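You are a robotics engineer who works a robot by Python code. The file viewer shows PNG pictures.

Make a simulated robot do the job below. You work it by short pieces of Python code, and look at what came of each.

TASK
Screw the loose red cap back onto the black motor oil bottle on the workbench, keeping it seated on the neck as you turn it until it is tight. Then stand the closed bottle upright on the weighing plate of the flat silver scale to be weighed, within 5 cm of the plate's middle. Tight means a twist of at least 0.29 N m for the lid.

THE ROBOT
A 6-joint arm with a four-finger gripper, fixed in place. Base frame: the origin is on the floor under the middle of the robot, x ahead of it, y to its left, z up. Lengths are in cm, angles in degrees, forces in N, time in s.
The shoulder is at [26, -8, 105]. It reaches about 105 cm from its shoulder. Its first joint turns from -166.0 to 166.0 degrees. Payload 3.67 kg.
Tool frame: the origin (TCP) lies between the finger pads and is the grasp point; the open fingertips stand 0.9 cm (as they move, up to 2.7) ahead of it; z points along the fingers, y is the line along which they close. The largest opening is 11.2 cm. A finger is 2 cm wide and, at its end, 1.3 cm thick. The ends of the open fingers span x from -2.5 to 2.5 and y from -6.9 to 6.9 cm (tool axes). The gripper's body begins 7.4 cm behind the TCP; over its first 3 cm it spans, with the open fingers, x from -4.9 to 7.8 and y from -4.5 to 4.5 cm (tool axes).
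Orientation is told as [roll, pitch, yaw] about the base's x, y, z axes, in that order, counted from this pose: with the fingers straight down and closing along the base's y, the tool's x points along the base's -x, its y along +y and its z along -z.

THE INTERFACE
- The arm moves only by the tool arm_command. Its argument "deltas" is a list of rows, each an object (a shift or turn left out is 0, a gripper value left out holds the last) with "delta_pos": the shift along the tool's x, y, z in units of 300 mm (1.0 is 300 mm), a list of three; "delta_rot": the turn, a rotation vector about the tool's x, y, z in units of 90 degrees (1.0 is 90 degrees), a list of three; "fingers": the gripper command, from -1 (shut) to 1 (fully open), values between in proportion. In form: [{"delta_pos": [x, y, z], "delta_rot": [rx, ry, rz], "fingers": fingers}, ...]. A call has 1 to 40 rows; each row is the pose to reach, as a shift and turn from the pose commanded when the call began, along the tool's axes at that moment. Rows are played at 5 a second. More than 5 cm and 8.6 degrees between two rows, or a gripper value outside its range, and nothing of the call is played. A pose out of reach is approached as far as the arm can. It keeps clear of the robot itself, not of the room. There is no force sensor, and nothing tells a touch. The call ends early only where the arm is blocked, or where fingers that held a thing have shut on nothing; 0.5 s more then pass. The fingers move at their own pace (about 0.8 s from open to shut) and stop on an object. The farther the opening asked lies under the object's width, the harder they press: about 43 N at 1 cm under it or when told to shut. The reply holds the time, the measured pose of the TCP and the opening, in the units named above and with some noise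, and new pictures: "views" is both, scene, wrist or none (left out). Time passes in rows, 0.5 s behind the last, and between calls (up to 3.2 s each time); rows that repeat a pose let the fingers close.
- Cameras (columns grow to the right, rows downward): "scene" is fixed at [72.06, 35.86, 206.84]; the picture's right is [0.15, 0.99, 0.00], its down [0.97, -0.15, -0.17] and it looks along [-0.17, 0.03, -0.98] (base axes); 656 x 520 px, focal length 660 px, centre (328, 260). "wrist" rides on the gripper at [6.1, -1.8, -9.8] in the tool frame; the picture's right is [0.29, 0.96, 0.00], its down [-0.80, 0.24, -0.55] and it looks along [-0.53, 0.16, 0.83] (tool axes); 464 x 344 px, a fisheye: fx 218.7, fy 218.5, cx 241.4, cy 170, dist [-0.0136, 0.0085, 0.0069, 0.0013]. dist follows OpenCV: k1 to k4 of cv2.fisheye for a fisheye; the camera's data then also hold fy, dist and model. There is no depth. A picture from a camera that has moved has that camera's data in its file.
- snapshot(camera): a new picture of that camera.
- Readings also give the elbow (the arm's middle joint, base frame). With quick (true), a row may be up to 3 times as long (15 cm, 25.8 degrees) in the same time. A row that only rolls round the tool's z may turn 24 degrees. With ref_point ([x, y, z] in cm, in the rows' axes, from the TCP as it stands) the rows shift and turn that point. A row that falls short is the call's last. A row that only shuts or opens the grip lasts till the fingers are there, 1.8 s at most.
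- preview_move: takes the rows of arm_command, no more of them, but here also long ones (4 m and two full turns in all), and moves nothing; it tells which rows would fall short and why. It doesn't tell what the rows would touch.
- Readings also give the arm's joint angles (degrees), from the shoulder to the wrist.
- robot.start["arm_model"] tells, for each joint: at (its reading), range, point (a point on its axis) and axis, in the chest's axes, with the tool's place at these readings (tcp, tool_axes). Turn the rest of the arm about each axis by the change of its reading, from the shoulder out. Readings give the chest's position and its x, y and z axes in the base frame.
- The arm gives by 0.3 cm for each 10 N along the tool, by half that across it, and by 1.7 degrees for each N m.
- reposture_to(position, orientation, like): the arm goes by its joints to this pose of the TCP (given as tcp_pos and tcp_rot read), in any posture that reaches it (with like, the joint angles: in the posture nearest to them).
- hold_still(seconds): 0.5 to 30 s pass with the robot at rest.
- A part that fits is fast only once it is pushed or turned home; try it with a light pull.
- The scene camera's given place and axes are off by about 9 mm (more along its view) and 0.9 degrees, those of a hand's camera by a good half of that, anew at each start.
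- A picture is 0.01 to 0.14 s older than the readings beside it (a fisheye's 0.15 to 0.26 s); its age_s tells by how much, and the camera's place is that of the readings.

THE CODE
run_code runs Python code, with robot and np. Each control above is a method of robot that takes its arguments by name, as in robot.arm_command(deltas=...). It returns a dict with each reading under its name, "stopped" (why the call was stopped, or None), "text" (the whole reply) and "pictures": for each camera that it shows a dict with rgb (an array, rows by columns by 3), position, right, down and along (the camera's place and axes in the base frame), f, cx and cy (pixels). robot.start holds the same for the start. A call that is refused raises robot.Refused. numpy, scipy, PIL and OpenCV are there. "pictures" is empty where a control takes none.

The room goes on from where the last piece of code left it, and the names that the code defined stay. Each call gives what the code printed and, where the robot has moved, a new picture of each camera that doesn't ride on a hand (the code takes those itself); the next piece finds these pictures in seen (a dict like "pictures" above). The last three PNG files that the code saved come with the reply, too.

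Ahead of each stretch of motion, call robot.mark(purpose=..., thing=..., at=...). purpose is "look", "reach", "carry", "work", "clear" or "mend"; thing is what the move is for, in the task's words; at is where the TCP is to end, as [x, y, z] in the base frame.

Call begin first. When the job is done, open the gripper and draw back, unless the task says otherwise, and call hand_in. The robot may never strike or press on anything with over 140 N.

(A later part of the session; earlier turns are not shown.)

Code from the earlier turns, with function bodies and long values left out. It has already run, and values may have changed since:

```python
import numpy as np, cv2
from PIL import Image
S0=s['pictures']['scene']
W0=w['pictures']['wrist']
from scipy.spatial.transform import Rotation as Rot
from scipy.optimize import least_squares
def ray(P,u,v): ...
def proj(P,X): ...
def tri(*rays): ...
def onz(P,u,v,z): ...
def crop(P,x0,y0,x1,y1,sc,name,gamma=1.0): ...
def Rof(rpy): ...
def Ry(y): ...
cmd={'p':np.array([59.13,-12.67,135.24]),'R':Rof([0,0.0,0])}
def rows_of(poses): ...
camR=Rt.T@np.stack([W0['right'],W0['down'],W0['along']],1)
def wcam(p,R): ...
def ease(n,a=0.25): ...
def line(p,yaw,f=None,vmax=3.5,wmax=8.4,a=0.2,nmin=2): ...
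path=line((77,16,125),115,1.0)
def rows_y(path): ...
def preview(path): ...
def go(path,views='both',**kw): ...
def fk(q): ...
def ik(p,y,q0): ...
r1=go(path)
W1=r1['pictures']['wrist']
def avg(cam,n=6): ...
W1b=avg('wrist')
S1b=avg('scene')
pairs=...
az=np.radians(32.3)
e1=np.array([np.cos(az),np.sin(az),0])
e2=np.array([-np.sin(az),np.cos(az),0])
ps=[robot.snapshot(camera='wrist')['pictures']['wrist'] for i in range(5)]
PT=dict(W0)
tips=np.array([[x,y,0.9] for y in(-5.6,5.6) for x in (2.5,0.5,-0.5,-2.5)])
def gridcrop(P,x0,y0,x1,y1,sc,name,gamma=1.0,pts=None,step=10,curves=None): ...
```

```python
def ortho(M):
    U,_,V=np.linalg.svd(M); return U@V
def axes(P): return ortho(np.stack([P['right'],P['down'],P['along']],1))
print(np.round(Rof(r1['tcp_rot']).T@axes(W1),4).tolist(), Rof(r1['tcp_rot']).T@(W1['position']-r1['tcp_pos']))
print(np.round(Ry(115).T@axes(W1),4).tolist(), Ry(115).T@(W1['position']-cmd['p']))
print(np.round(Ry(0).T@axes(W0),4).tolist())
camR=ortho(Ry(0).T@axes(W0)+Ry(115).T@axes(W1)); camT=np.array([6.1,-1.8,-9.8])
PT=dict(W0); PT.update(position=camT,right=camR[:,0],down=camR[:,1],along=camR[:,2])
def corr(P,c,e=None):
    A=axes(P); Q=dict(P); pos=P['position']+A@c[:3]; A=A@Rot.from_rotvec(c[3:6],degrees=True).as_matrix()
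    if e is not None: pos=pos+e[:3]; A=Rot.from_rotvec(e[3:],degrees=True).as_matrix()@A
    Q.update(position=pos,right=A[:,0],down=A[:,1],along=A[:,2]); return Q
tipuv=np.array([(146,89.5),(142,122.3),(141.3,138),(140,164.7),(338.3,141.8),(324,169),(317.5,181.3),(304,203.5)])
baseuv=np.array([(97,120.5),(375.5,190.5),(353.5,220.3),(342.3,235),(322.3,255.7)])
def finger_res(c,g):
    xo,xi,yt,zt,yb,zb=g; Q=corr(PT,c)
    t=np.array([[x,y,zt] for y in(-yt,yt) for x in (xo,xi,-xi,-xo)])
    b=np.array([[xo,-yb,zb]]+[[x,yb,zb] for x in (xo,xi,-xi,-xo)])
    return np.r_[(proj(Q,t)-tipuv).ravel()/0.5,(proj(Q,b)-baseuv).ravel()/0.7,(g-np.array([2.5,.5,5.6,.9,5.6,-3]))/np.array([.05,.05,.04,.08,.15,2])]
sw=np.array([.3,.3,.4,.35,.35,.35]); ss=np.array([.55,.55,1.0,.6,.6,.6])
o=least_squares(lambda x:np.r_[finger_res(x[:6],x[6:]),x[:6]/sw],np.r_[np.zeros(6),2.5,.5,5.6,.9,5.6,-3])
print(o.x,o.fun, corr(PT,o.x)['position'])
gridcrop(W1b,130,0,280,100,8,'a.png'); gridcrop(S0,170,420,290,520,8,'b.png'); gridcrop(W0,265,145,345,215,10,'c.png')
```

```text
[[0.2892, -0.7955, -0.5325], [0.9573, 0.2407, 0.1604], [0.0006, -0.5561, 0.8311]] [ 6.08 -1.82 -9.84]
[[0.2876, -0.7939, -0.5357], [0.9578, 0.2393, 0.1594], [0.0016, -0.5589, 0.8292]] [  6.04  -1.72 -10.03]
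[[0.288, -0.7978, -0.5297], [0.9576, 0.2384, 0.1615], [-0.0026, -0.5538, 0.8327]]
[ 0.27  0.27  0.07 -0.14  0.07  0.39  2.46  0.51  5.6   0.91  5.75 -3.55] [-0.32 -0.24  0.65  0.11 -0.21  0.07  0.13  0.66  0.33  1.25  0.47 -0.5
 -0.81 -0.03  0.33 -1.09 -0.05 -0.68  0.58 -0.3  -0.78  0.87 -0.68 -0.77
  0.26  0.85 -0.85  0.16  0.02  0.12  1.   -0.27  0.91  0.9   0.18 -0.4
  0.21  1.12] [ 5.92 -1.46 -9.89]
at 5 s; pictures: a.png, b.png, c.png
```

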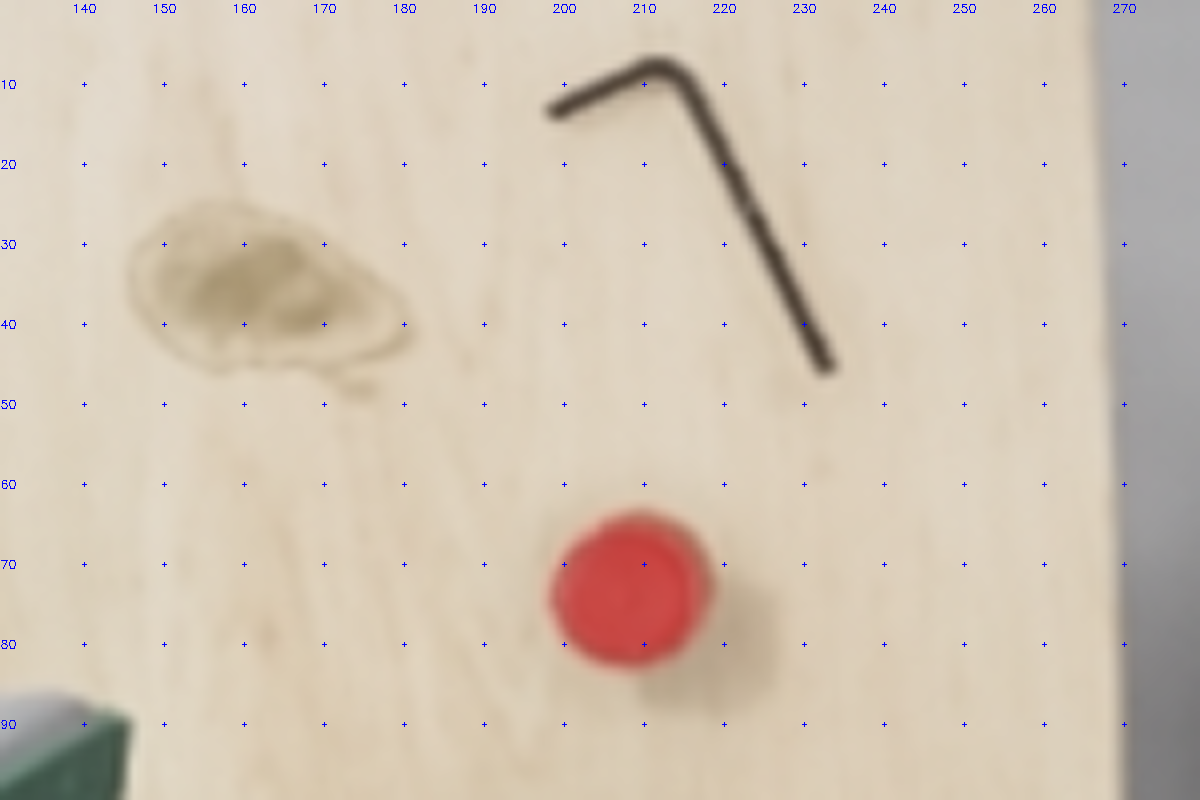

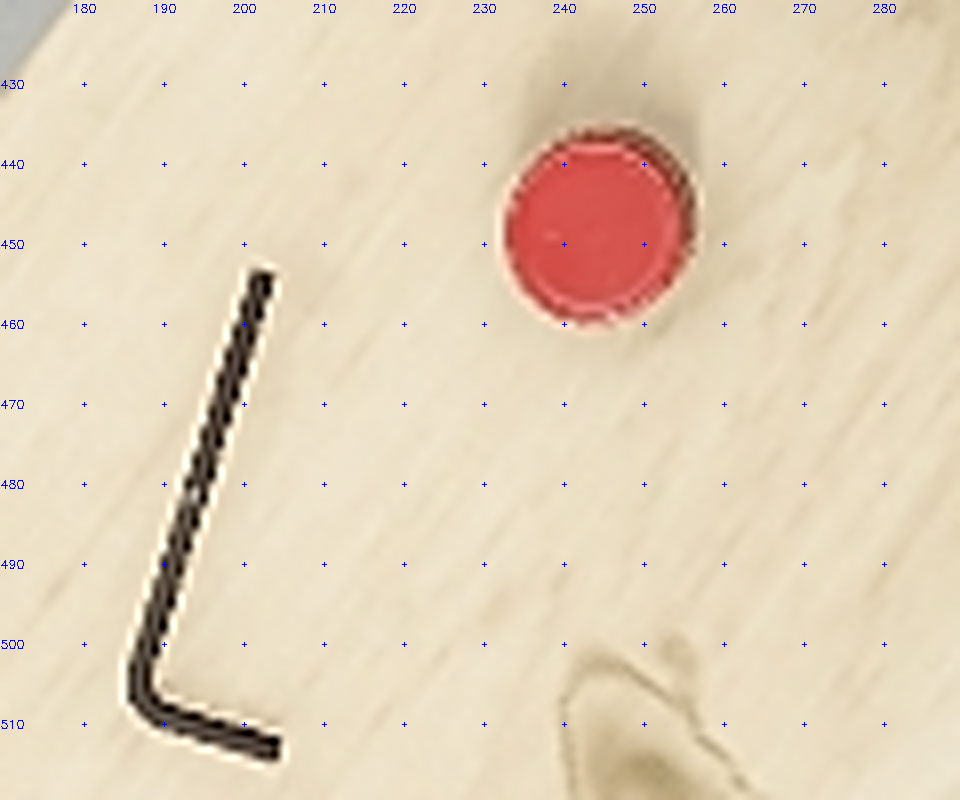

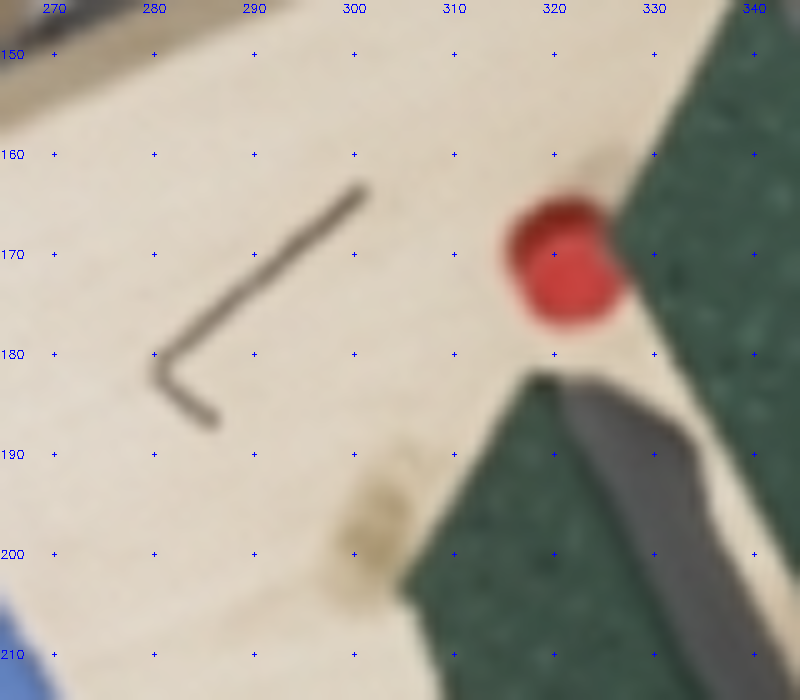

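```python
views={'S':S0,'W0':W0,'W1':W1b}
obs={'hexend':{'S':(202.3,453.2),'W0':(301.2,163.3),'W1':(233,46.2)},
'hexc':{'S':(187.4,507.2),'W0':(280.2,181.8),'W1':(212.6,7.7)},
'hexs':{'S':(204.6,513.2),'W0':(286.2,187.2),'W1':(198,13.7)},
'stain':{'S':(254,501.3),'W1':(174.5,48)},
'cap':{'S':(243.5,448.5),'W0':(321.8,172.3),'W1':(207.4,74.2)},
'T':{'S':(410,230),'W0':(436.5,119.3),'W1':(227,236)},
'neck':{'S':(289,381),'W1':(202.5,193.8)}}
def BA(extra=None,nx=0,x0e=None,verbose=True):
    names=list(obs); wv=[k for k in views if k!='S']
    X0=[tri(*[ray(views[v],*uv) for v,uv in obs[n].items()])[0] for n in names]
    def unpack(x):
        cw,cs,g=x[:6],x[6:12],x[12:18]; e=x[18:18+6*len(wv)].reshape(-1,6); X=x[18+6*len(wv):len(x)-nx].reshape(-1,3)
        V={'S':corr(S0,cs)}; V.update({k:corr(views[k],cw,e[i]) for i,k in enumerate(wv)})
        return cw,cs,g,e,dict(zip(names,X)),V,x[len(x)-nx:]
    def f(x):
        cw,cs,g,e,X,V,xe=unpack(x)
        r=[finger_res(cw,g),cw/sw,cs/ss,(e/np.array([.08,.08,.1,.12,.12,.12])).ravel()]
        for n in names:
            for v,uv in obs[n].items(): r.append((proj(V[v],X[n])[0]-uv)/0.4)
        r.append(np.array([X['hexend'][2]-X['hexc'][2],X['hexs'][2]-X['hexc'][2],X['stain'][2]+0.2-X['hexc'][2]])/0.05)
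        if extra: r.append(extra(xe,V,X,cw))
        return np.concatenate(r)
    x0=np.r_[np.zeros(12),2.5,.5,5.6,.9,5.6,-3.5,np.zeros(6*len(wv)),np.ravel(X0),[] if x0e is None else x0e]
    o=least_squares(f,x0); sd=np.sqrt(np.diag(np.linalg.inv(o.jac.T@o.jac)))
    cw,cs,g,e,X,V,xe=unpack(o.x); sX=sd[18+6*len(wv):len(sd)-nx].reshape(-1,3)
    if verbose:
        print('cost',o.cost,len(o.fun)-len(x0),'cw',cw,'cs',cs,'cam',corr(PT,cw)['position']); print(e)
        for i,n in enumerate(names): print(n,X[n],sX[i],{v:(proj(V[v],X[n])[0]-uv).round(1).tolist() for v,uv in obs[n].items()})
        if nx: print('extra',xe,sd[-nx:])
    return cw,cs,X,V,xe
cw,cs,X,V,_=BA()
for uv in [(256,396),(262,407),(274,415.5),(307,346),(325.5,365)]: print(uv,onz(V['S'],*uv,103))
```

```text
cost 10.506657503809942 46 cw [ 0.26  0.24  0.08 -0.28  0.12  0.4 ] cs [-0.1  -0.38 -0.09  0.12  0.18 -0.12] cam [ 5.94 -1.48 -9.87]
[[ 0.01 -0.    0.01  0.   -0.03 -0.02]
 [-0.    0.   -0.01 -0.01  0.03 -0.01]]
hexend [80.92 13.18 90.38] [0.15 0.13 0.43] {'S': [0.2, 0.0], 'W0': [-0.3, 0.0], 'W1': [0.2, 0.0]}
hexc [89.22  9.63 90.37] [0.19 0.14 0.43] {'S': [-0.0, -0.1], 'W0': [0.0, 0.1], 'W1': [-0.1, -0.1]}
hexs [90.64 12.35 90.37] [0.2  0.14 0.44] {'S': [-0.1, 0.1], 'W0': [-0.0, -0.2], 'W1': [-0.1, 0.2]}
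stain [90.04 20.76 90.17] [0.21 0.16 0.43] {'S': [-0.2, 0.0], 'W1': [-0.1, 0.2]}
cap [81.09 20.45 92.13] [0.16 0.15 0.43] {'S': [0.2, 0.1], 'W0': [0.3, 0.2], 'W1': [0.4, -0.3]}
T [48.24 54.59 92.3 ] [0.22 0.4  0.46] {'S': [-0.0, -0.0], 'W0': [-0.0, 0.0], 'W1': [-0.1, -0.0]}
neck [ 71.24  30.56 110.81] [0.12 0.19 0.26] {'S': [-0.1, -0.1], 'W1': [-0.1, -0.0]}
(256, 396) [ 72.71  24.79 103.  ]
(262, 407) [ 74.49  25.48 103.  ]
(274, 415.5) [ 76.03  27.13 103.  ]
(307, 346) [ 66.32  33.69 103.  ]
(325.5, 365) [ 69.66  36.11 103.  ]
at 5 s; pictures: none, as the robot has not moved
```

```python
F=lambda w: w/11.2*2-1
def curve(p,yaw,f,n,xy_end=0.7,z_start=0.0,a=0.2):
    p=np.array(p,float); p0=cmd['p']; y0=cmd['yaw']; out=[]
    for s in ease(n,a):
        k=np.sin(min(1,s/xy_end)*np.pi/2)
        out.append((np.r_[p0[:2]+(p-p0)[:2]*k,p0[2]+(p[2]-p0[2])*s],y0+(yaw-y0)*s,f))
    return out
r2=go(curve((81.1,20.45,98),180,F(6.6),11))
W2=avg('wrist')
Image.fromarray(W2['rgb']).resize((1392,1032),Image.BICUBIC).save('w.png')
```

```text
clock: 7.1
tcp_pos: [80.9, 20.35, 98.08]
tcp_rot: [0.1, -0.3, -179.9]
opening: 6.57
joint angles: [-33.8, 34.0, 0.0, 87.0, 0.0, 59.1, -146.3]
elbow: [48.83, 7.26, 137.9]
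joints allow a turn about the tool's z of: [310.0, -20.0]
chest position: [26.17, 0.16, 104.9]
chest axes: [[1.0, 0.0, -0.0016], [0.0, 1.0, -0.0005], [0.0016, 0.0005, 1.0]]
cmd [81.1  20.45 98.  ] 180.0
wrist [0. 0. 0.] 8.357390922793067 [ 86.9   22.31 107.95]
at 7 s; pictures: scene, w.png
```

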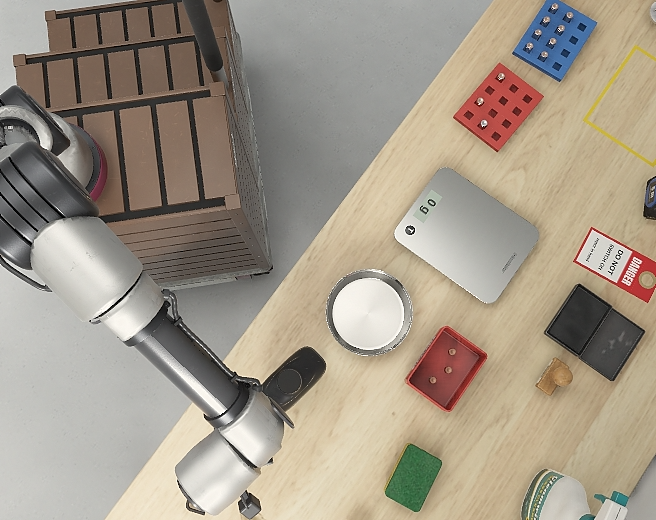

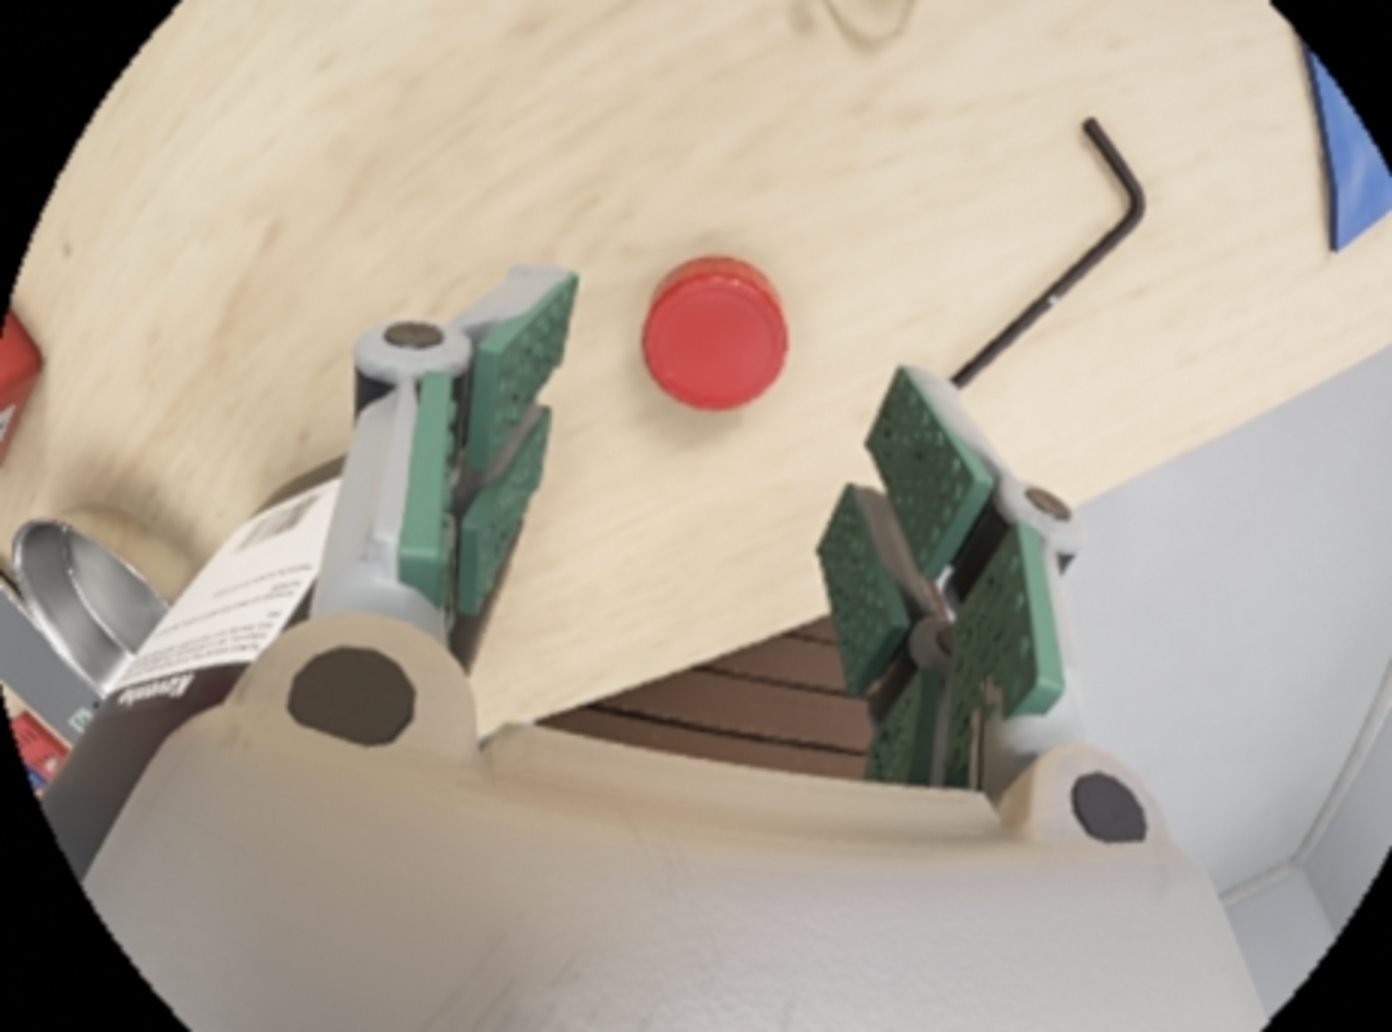

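```python
gridcrop(W2,170,70,320,200,8,'a.png'); gridcrop(W2,250,0,400,130,8,'b.png'); gridcrop(W2,0,60,100,260,6,'c.png')
```

```text
at 7 s; pictures: a.png, b.png, c.png
```

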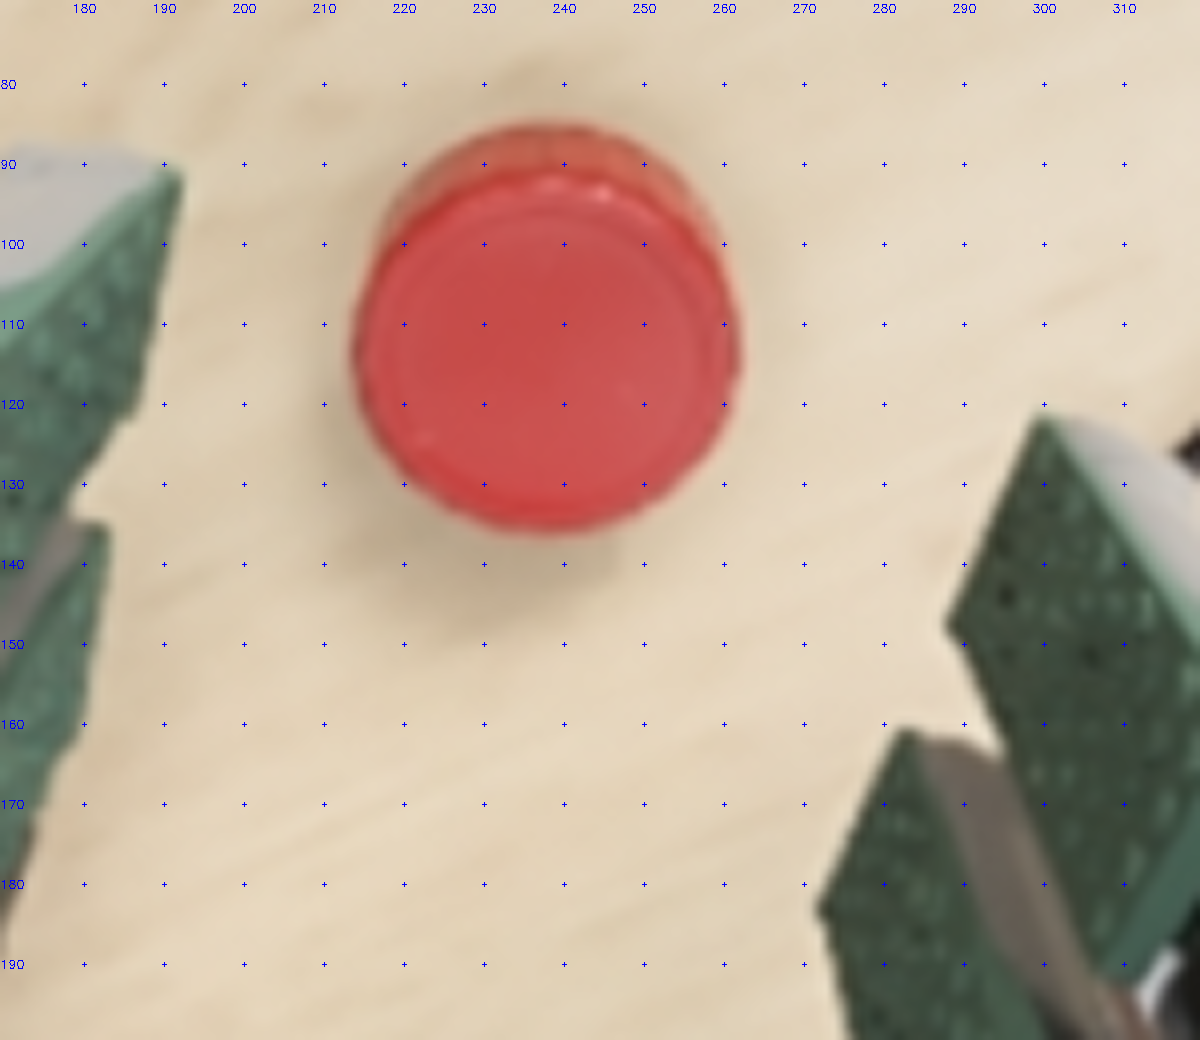

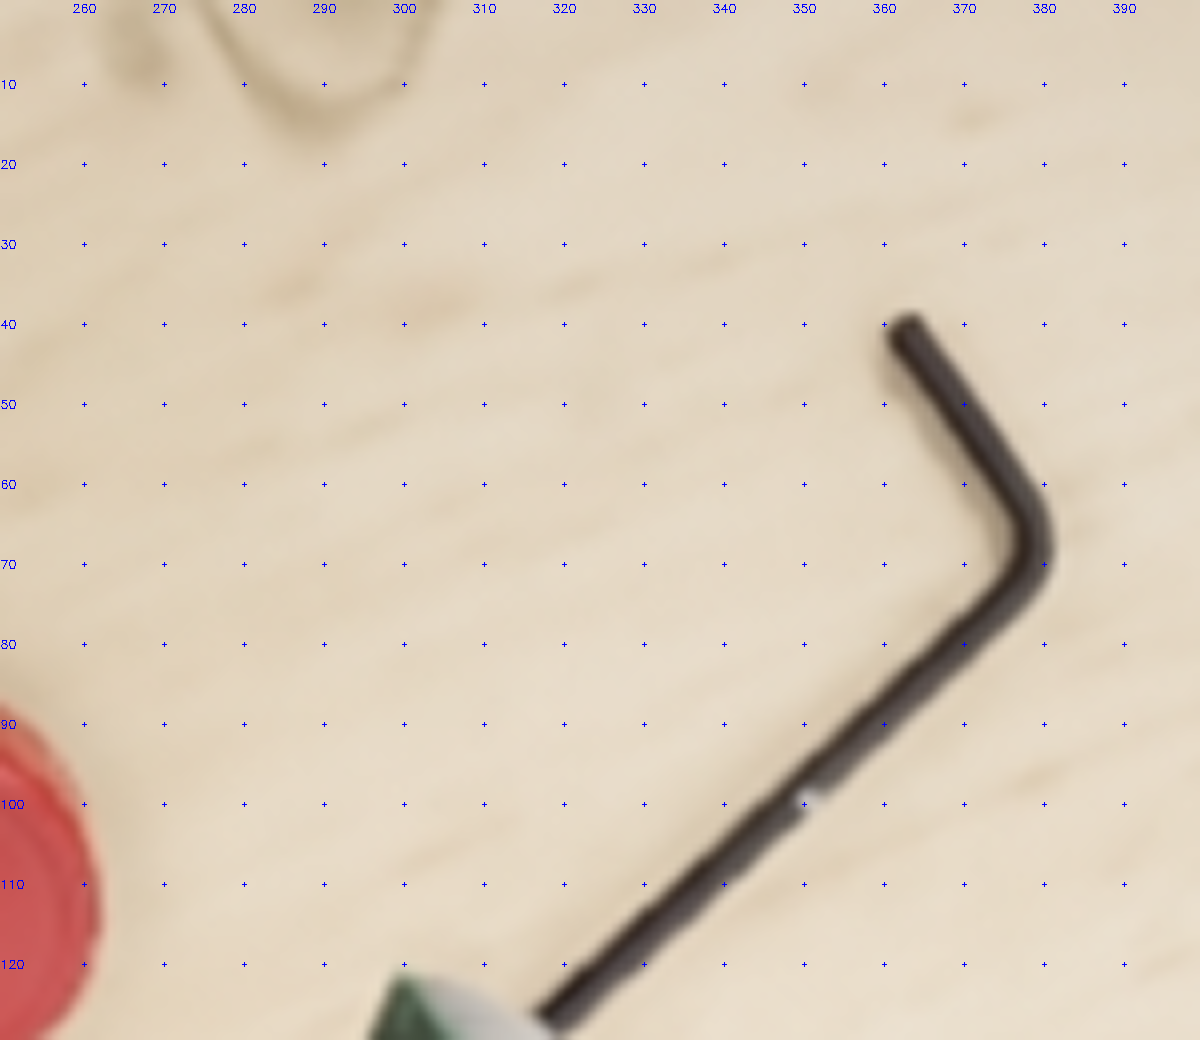

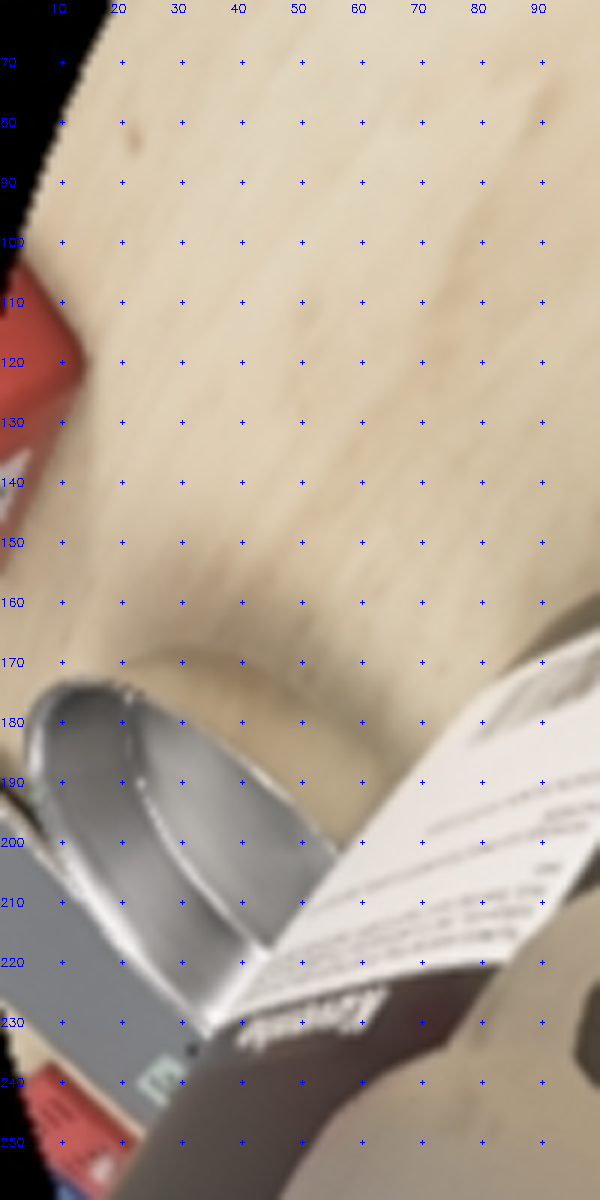

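```python
views['W2']=W2
obs['hexc']['W2']=(378.6,67.5); obs['hexs']['W2']=(362.2,39.6); obs['stain']['W2']=(266.7,6); obs['cap']['W2']=(237.8,113.8); obs['T']['W2']=(31.7,234.5)
a=S1b['rgb'][408:420,388:400].astype(float).mean(2); m=np.clip(np.median(a)-a-8,0,None); yy,xx=np.mgrid[408:420,388:400]; kn=((m*xx).sum()/m.sum(),(m*yy).sum()/m.sum()); print(kn)
obs['knot']={'S':kn,'W1':(153.3,159),'W2':(22.1,83)}
tip2=np.array([(192.5,91),(186.3,121.5),(183.3,135.5),(179.2,162.3),(299.2,121),(287.4,147.7),(282,160.3),(271.2,183)])
def ex(xe,V,X,cw):
    t=np.array([[x,y,xe[1]] for y in(-xe[0],xe[0]) for x in (2.46,.51,-.51,-2.46)])
    return np.r_[(proj(corr(PT,cw),t)-tip2).ravel()/0.6,(xe[0]-3.29)/.05,(X['knot'][2]-X['stain'][2])/.05]
cw,cs,X,V,xe=BA(ex,2,[3.3,2.3])
def circ(c,r,n=120,R=np.eye(3)):
    t=np.linspace(0,2*np.pi,n,endpoint=False); return np.array(c)+np.stack([r*np.cos(t),r*np.sin(t),0*t],1)@R.T
c=X['cap']; zt=X['stain'][2]
print([np.linalg.norm((onz(V['W2'],*uv,c[2]-0.1)-c)[:2]) for uv in [(213.4,113.5),(262.3,113.5),(238,136.4)]], np.linalg.norm((onz(V['W2'],238,84.6,zt)-c)[:2]))
gridcrop(W2,200,70,280,150,10,'a.png',curves=[(proj(V['W2'],circ(c-[0,0,.1],1.9)),(0,255,0)),(proj(V['W2'],circ([c[0],c[1],zt],1.9)),(0,0,0))])
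```

```text
(np.float64(393.07065217391306), np.float64(413.4456521739131))
cost 27.49570185750277 75 cw [ 0.31  0.26  0.12 -0.17 -0.08  0.38] cs [ 0.05 -0.6  -0.67  0.04  0.29  0.09] cam [ 5.92 -1.43 -9.85]
[[-0.    0.    0.01  0.01 -0.    0.02]
 [-0.01  0.02 -0.06 -0.04  0.02 -0.05]
 [ 0.03 -0.02  0.04  0.09  0.04  0.05]]
hexend [81.02 13.21 89.89] [0.09 0.09 0.17] {'S': [0.2, 0.1], 'W0': [-0.2, -0.0], 'W1': [0.2, 0.1]}
hexc [89.39  9.6  89.88] [0.09 0.09 0.17] {'S': [0.1, 0.0], 'W0': [0.0, 0.0], 'W1': [-0.0, -0.1], 'W2': [-0.0, 0.1]}
hexs [90.88 12.32 89.89] [0.09 0.09 0.17] {'S': [-0.1, 0.5], 'W0': [-0.1, -0.1], 'W1': [-0.2, 0.0], 'W2': [-0.3, 0.3]}
stain [90.22 20.85 89.66] [0.09 0.08 0.17] {'S': [-0.0, -0.1], 'W1': [0.0, 0.3], 'W2': [0.1, -0.1]}
cap [81.2  20.53 91.69] [0.08 0.08 0.19] {'S': [0.1, 0.1], 'W0': [0.4, 0.2], 'W1': [0.5, -0.3], 'W2': [-0.1, -0.1]}
T [48.16 55.31 91.4 ] [0.17 0.21 0.22] {'S': [0.6, 0.2], 'W0': [-0.0, -0.1], 'W1': [-0.5, -0.5], 'W2': [0.7, 0.8]}
neck [ 71.25  30.77 110.51] [0.1  0.13 0.2 ] {'S': [-0.2, -0.2], 'W1': [-0.3, -0.1]}
knot [79.44 46.7  89.65] [0.11 0.15 0.17] {'S': [-0.6, -0.6], 'W1': [0.3, 0.4], 'W2': [-0.4, -0.7]}
extra [3.29 2.37] [0.02 0.09]
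[np.float64(1.9306896769465873), np.float64(1.9399944917696732), np.float64(2.031581967753559)] 1.9460816219396158
at 7 s; pictures: a.png
```

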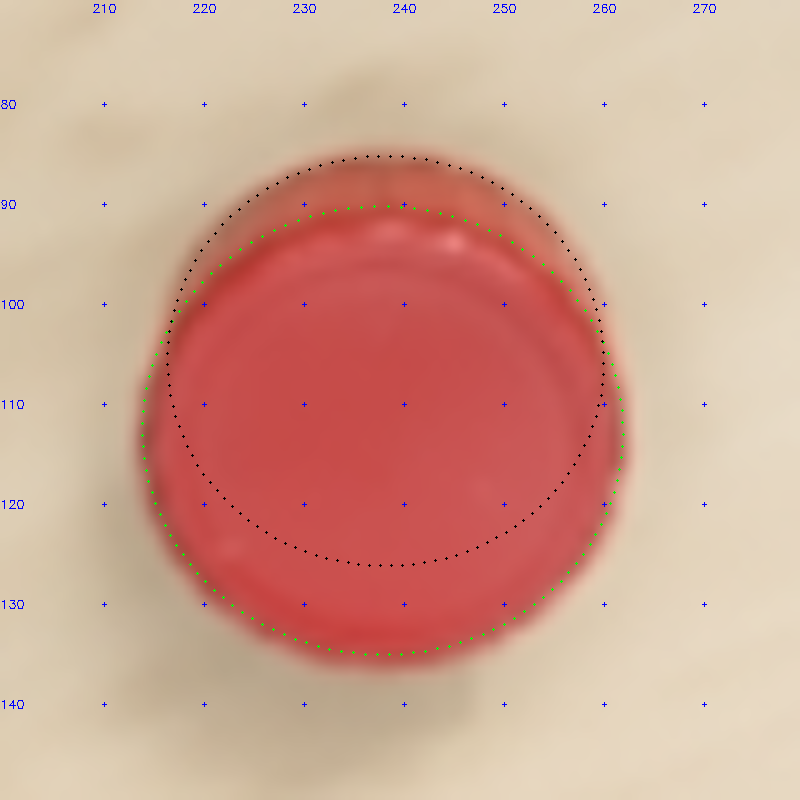

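```python
robot.mark(purpose='reach',thing='red cap',at=[81.2,20.5,92.75])
p=line((81.36,20.61,92.66),180,None,vmax=2.0)
p+= [(p[-1][0],180,-1.0)]
r3=go(p)
W3=avg('wrist')
Image.fromarray(W3['rgb']).resize((1392,1032),Image.BICUBIC).save('w.png')
```

```text
clock: 9.6
tcp_pos: [81.25, 20.71, 92.76]
tcp_rot: [0.2, -0.2, -180.0]
opening: 3.75
joint angles: [-33.9, 37.9, 0.0, 88.9, -0.2, 53.3, -146.0]
elbow: [50.27, 8.18, 136.18]
joints allow a turn about the tool's z of: [310.0, -20.0]
chest position: [26.17, 0.16, 104.9]
chest axes: [[1.0, 0.0, -0.0016], [0.0, 1.0, -0.0005], [0.0016, 0.0005, 1.0]]
cmd [81.36 20.61 92.66] 180
wrist [0. 0. 0.] 7.383071414047193 [ 87.22  22.52 102.48]
at 10 s; pictures: scene, w.png
```

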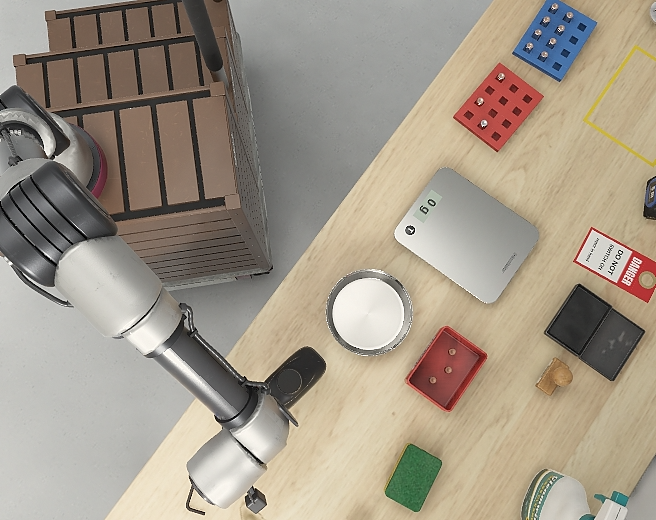

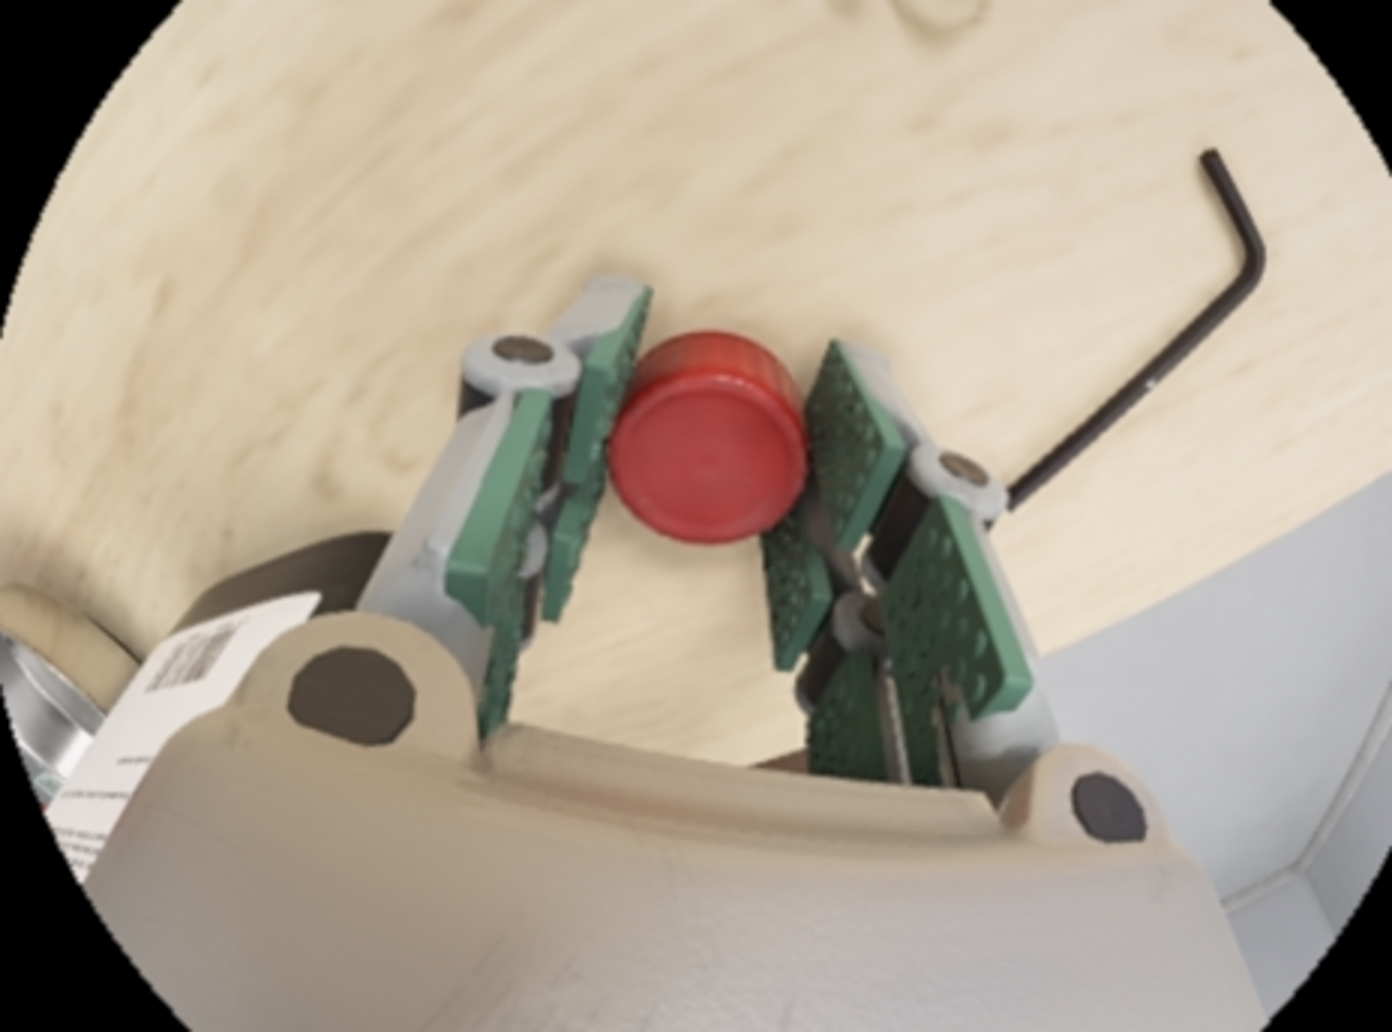

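```python
def bez(P1,P2,P3,yaw,f,n,a=0.25):
    P0=cmd['p']; P1,P2,P3=map(lambda q:np.array(q,float),(P1,P2,P3)); t=np.linspace(0,1,400)[:,None]
    C=(1-t)**3*P0+3*(1-t)**2*t*P1+3*(1-t)*t**2*P2+t**3*P3
    L=np.r_[0,np.cumsum(np.linalg.norm(np.diff(C,axis=0),axis=1))]; L/=L[-1]
    return [(np.array([np.interp(s,L,C[:,k]) for k in range(3)]),cmd['yaw']+(yaw-cmd['yaw'])*s,f) for s in ease(n,a)]
robot.mark(purpose='carry',thing='red cap',at=[71.25,30.75,112.2])
r4=go(bez((81.4,20.6,116),(80,22,121.5),(70.5,29.9,120.3),212,-1.0,14))
W4=avg('wrist',10)
Image.fromarray(W4['rgb']).resize((1392,1032),Image.BICUBIC).save('w.png')
Q=corr(W4,cw); PTc=corr(PT,cw)
gridcrop(W4,180,40,300,190,7,'a.png',0.55,step=10)
gridcrop(W4,180,40,300,190,7,'b.png',0.55,step=0,curves=[(proj(Q,circ(X['neck'],1.75)),(0,255,0)),(proj(PTc,circ([0,0,3.1],1.96)),(255,255,0)),(proj(PTc,circ([0,0,1.1],1.96)),(255,255,0))])
```

```text
clock: 12.9
tcp_pos: [70.57, 29.79, 120.49]
tcp_rot: [0.1, -0.1, -147.9]
opening: 3.75
joint angles: [-47.2, 22.8, 0.0, 70.7, -0.2, 86.5, -164.9]
elbow: [39.77, 6.65, 142.51]
joints allow a turn about the tool's z of: [330.0, 0.0]
chest position: [26.16, 0.18, 104.91]
chest axes: [[1.0, 0.0, -0.0015], [0.0, 1.0, -0.0007], [0.0015, 0.0007, 1.0]]
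cmd [ 70.5  29.9 120.3] 212.0
wrist [0. 0. 0.] 5.8344943104231675 [ 74.89  34.52 130.21]
at 13 s; pictures: scene, w.png, a.png, b.png
```

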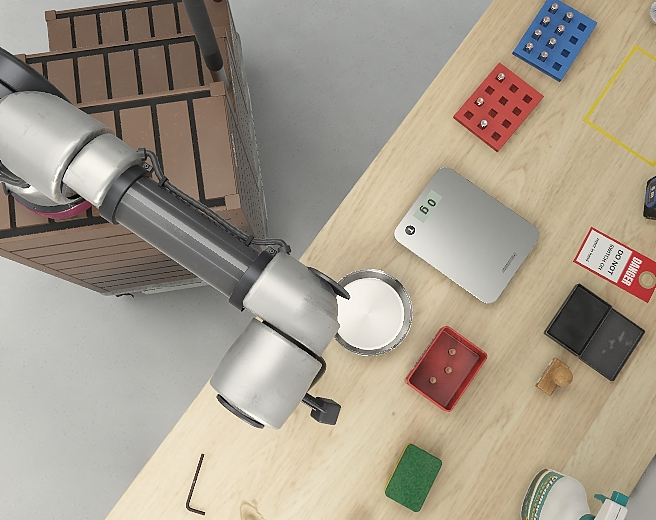

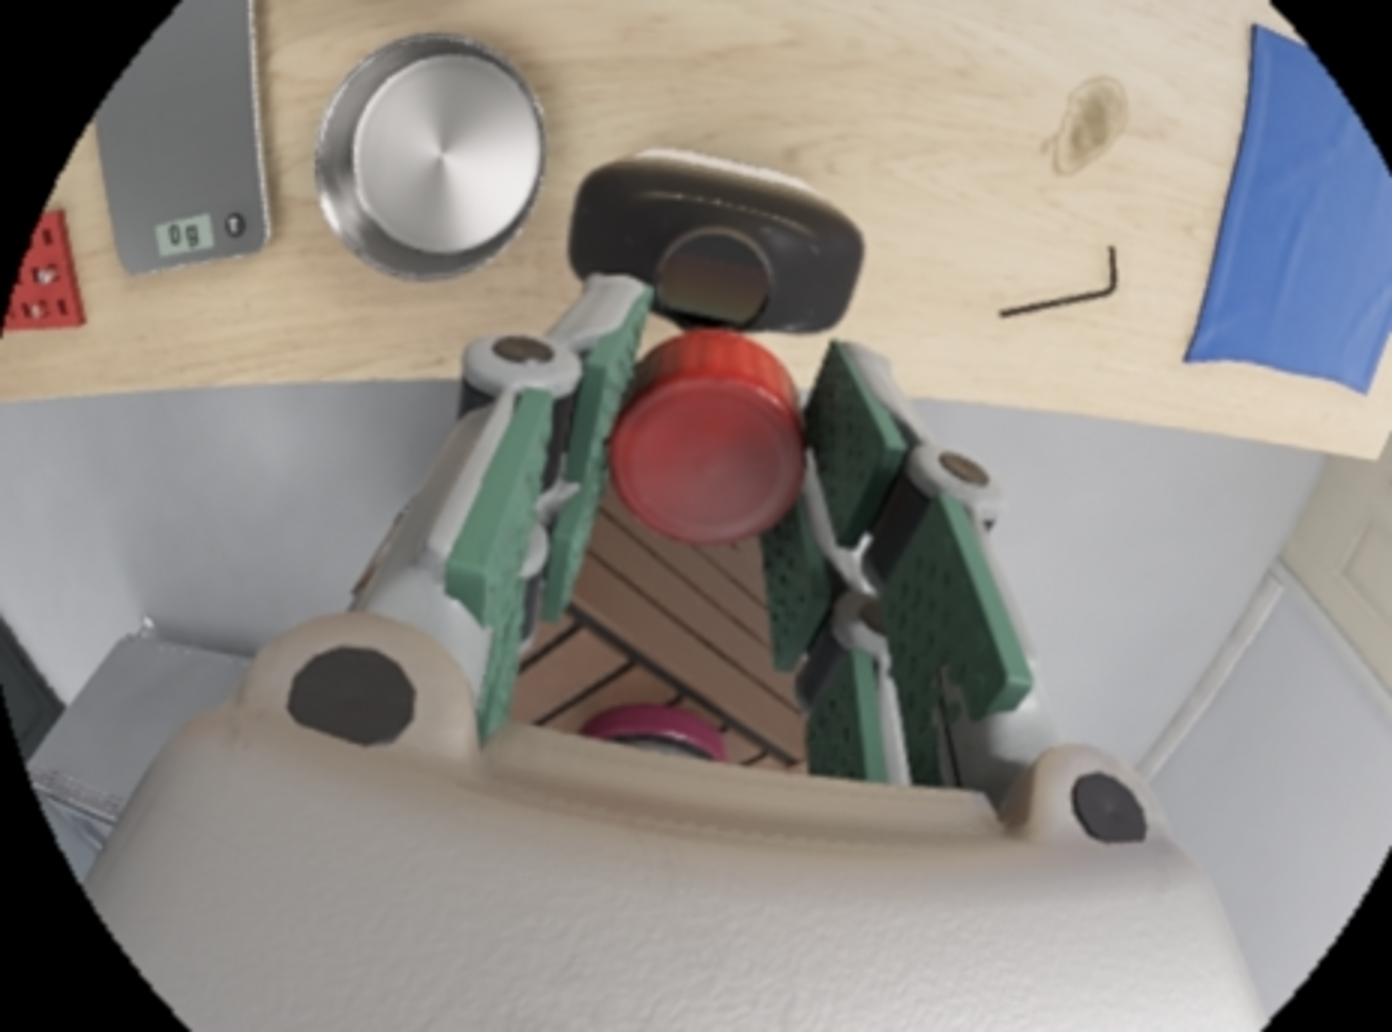

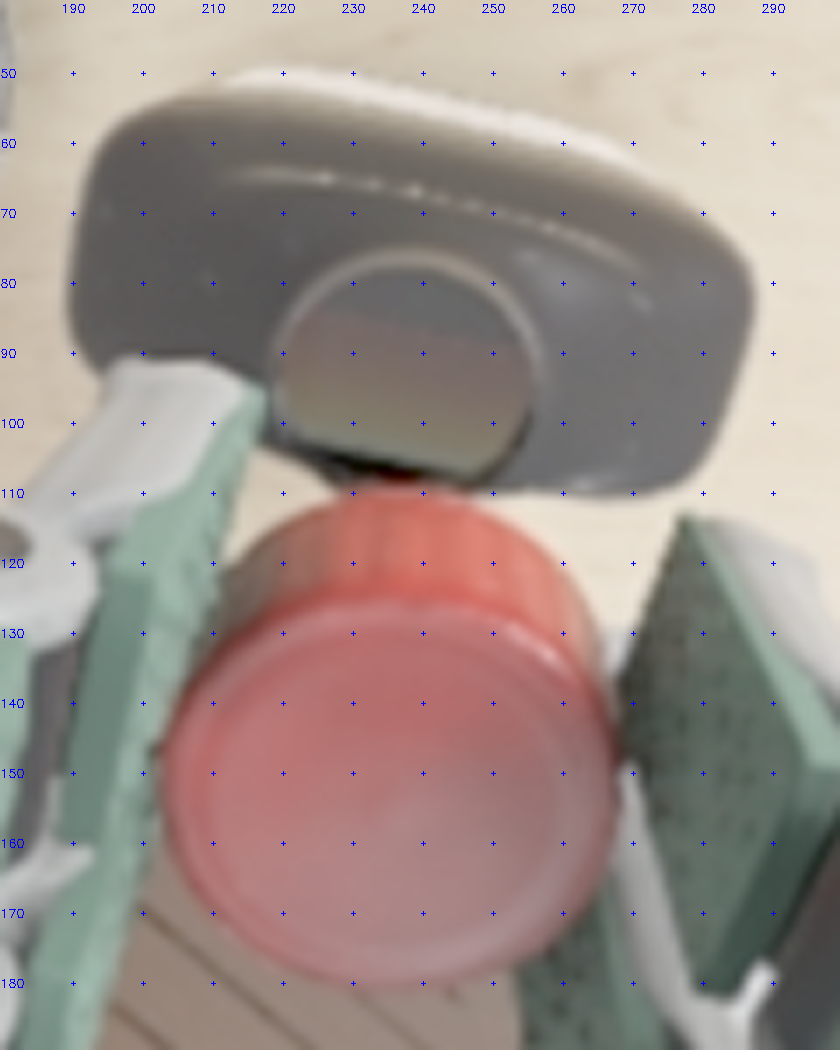

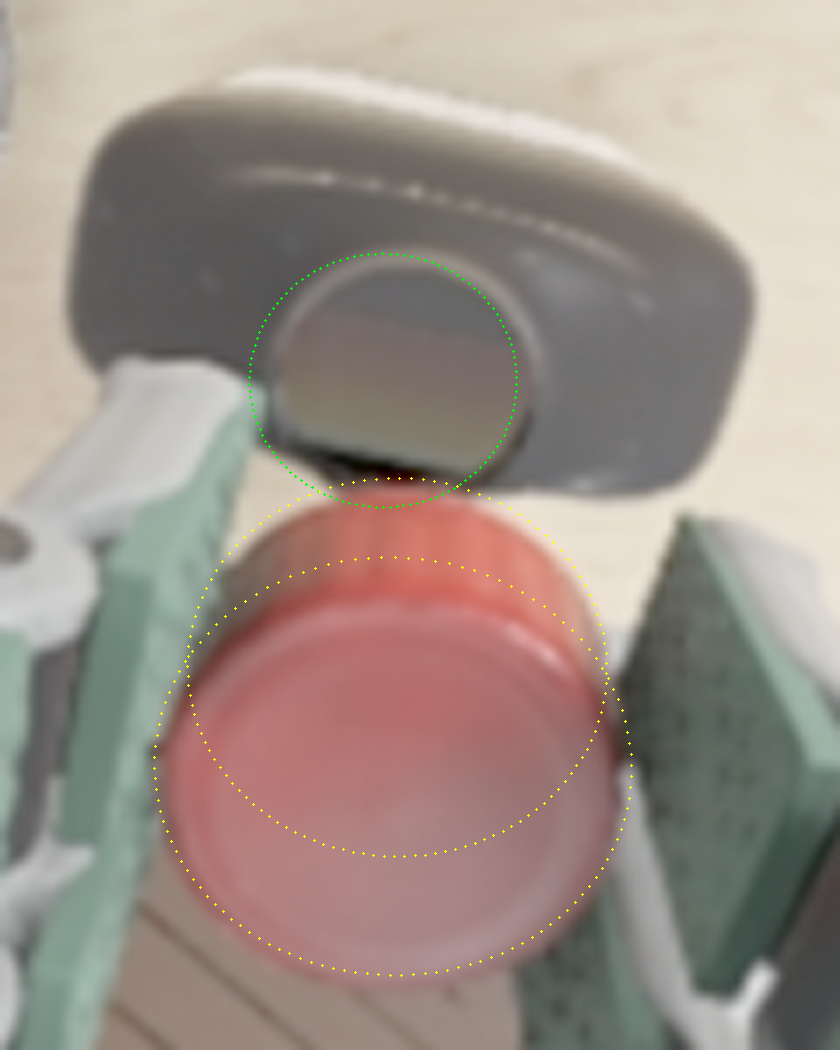

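```python
gridcrop(W3,190,95,285,190,10,'a.png',0.8); gridcrop(W4,190,95,285,190,10,'b.png',0.8)
A=Image.open('a.png');B=Image.open('b.png'); C=Image.new('RGB',(1900,950)); C.paste(A,(0,0)); C.paste(B,(950,0)); C.save('a.png')
gridcrop(W4,320,15,400,115,8,'b.png'); gridcrop(W4,25,0,105,100,8,'c.png')
A=Image.open('b.png');B=Image.open('c.png'); C=Image.new('RGB',(1280,800)); C.paste(A,(0,0)); C.paste(B,(640,0)); C.save('b.png')
gridcrop(S1b,269,361,309,401,18,'c.png',0.6,step=5); gridcrop(W1b,183,173,223,213,18,'d.png',0.6,step=5)
A=Image.open('c.png');B=Image.open('d.png'); C=Image.new('RGB',(1440,720)); C.paste(A,(0,0)); C.paste(B,(720,0)); C.save('c.png')
import os; os.remove('d.png')
```

```text
at 13 s; pictures: a.png, b.png, c.png
```

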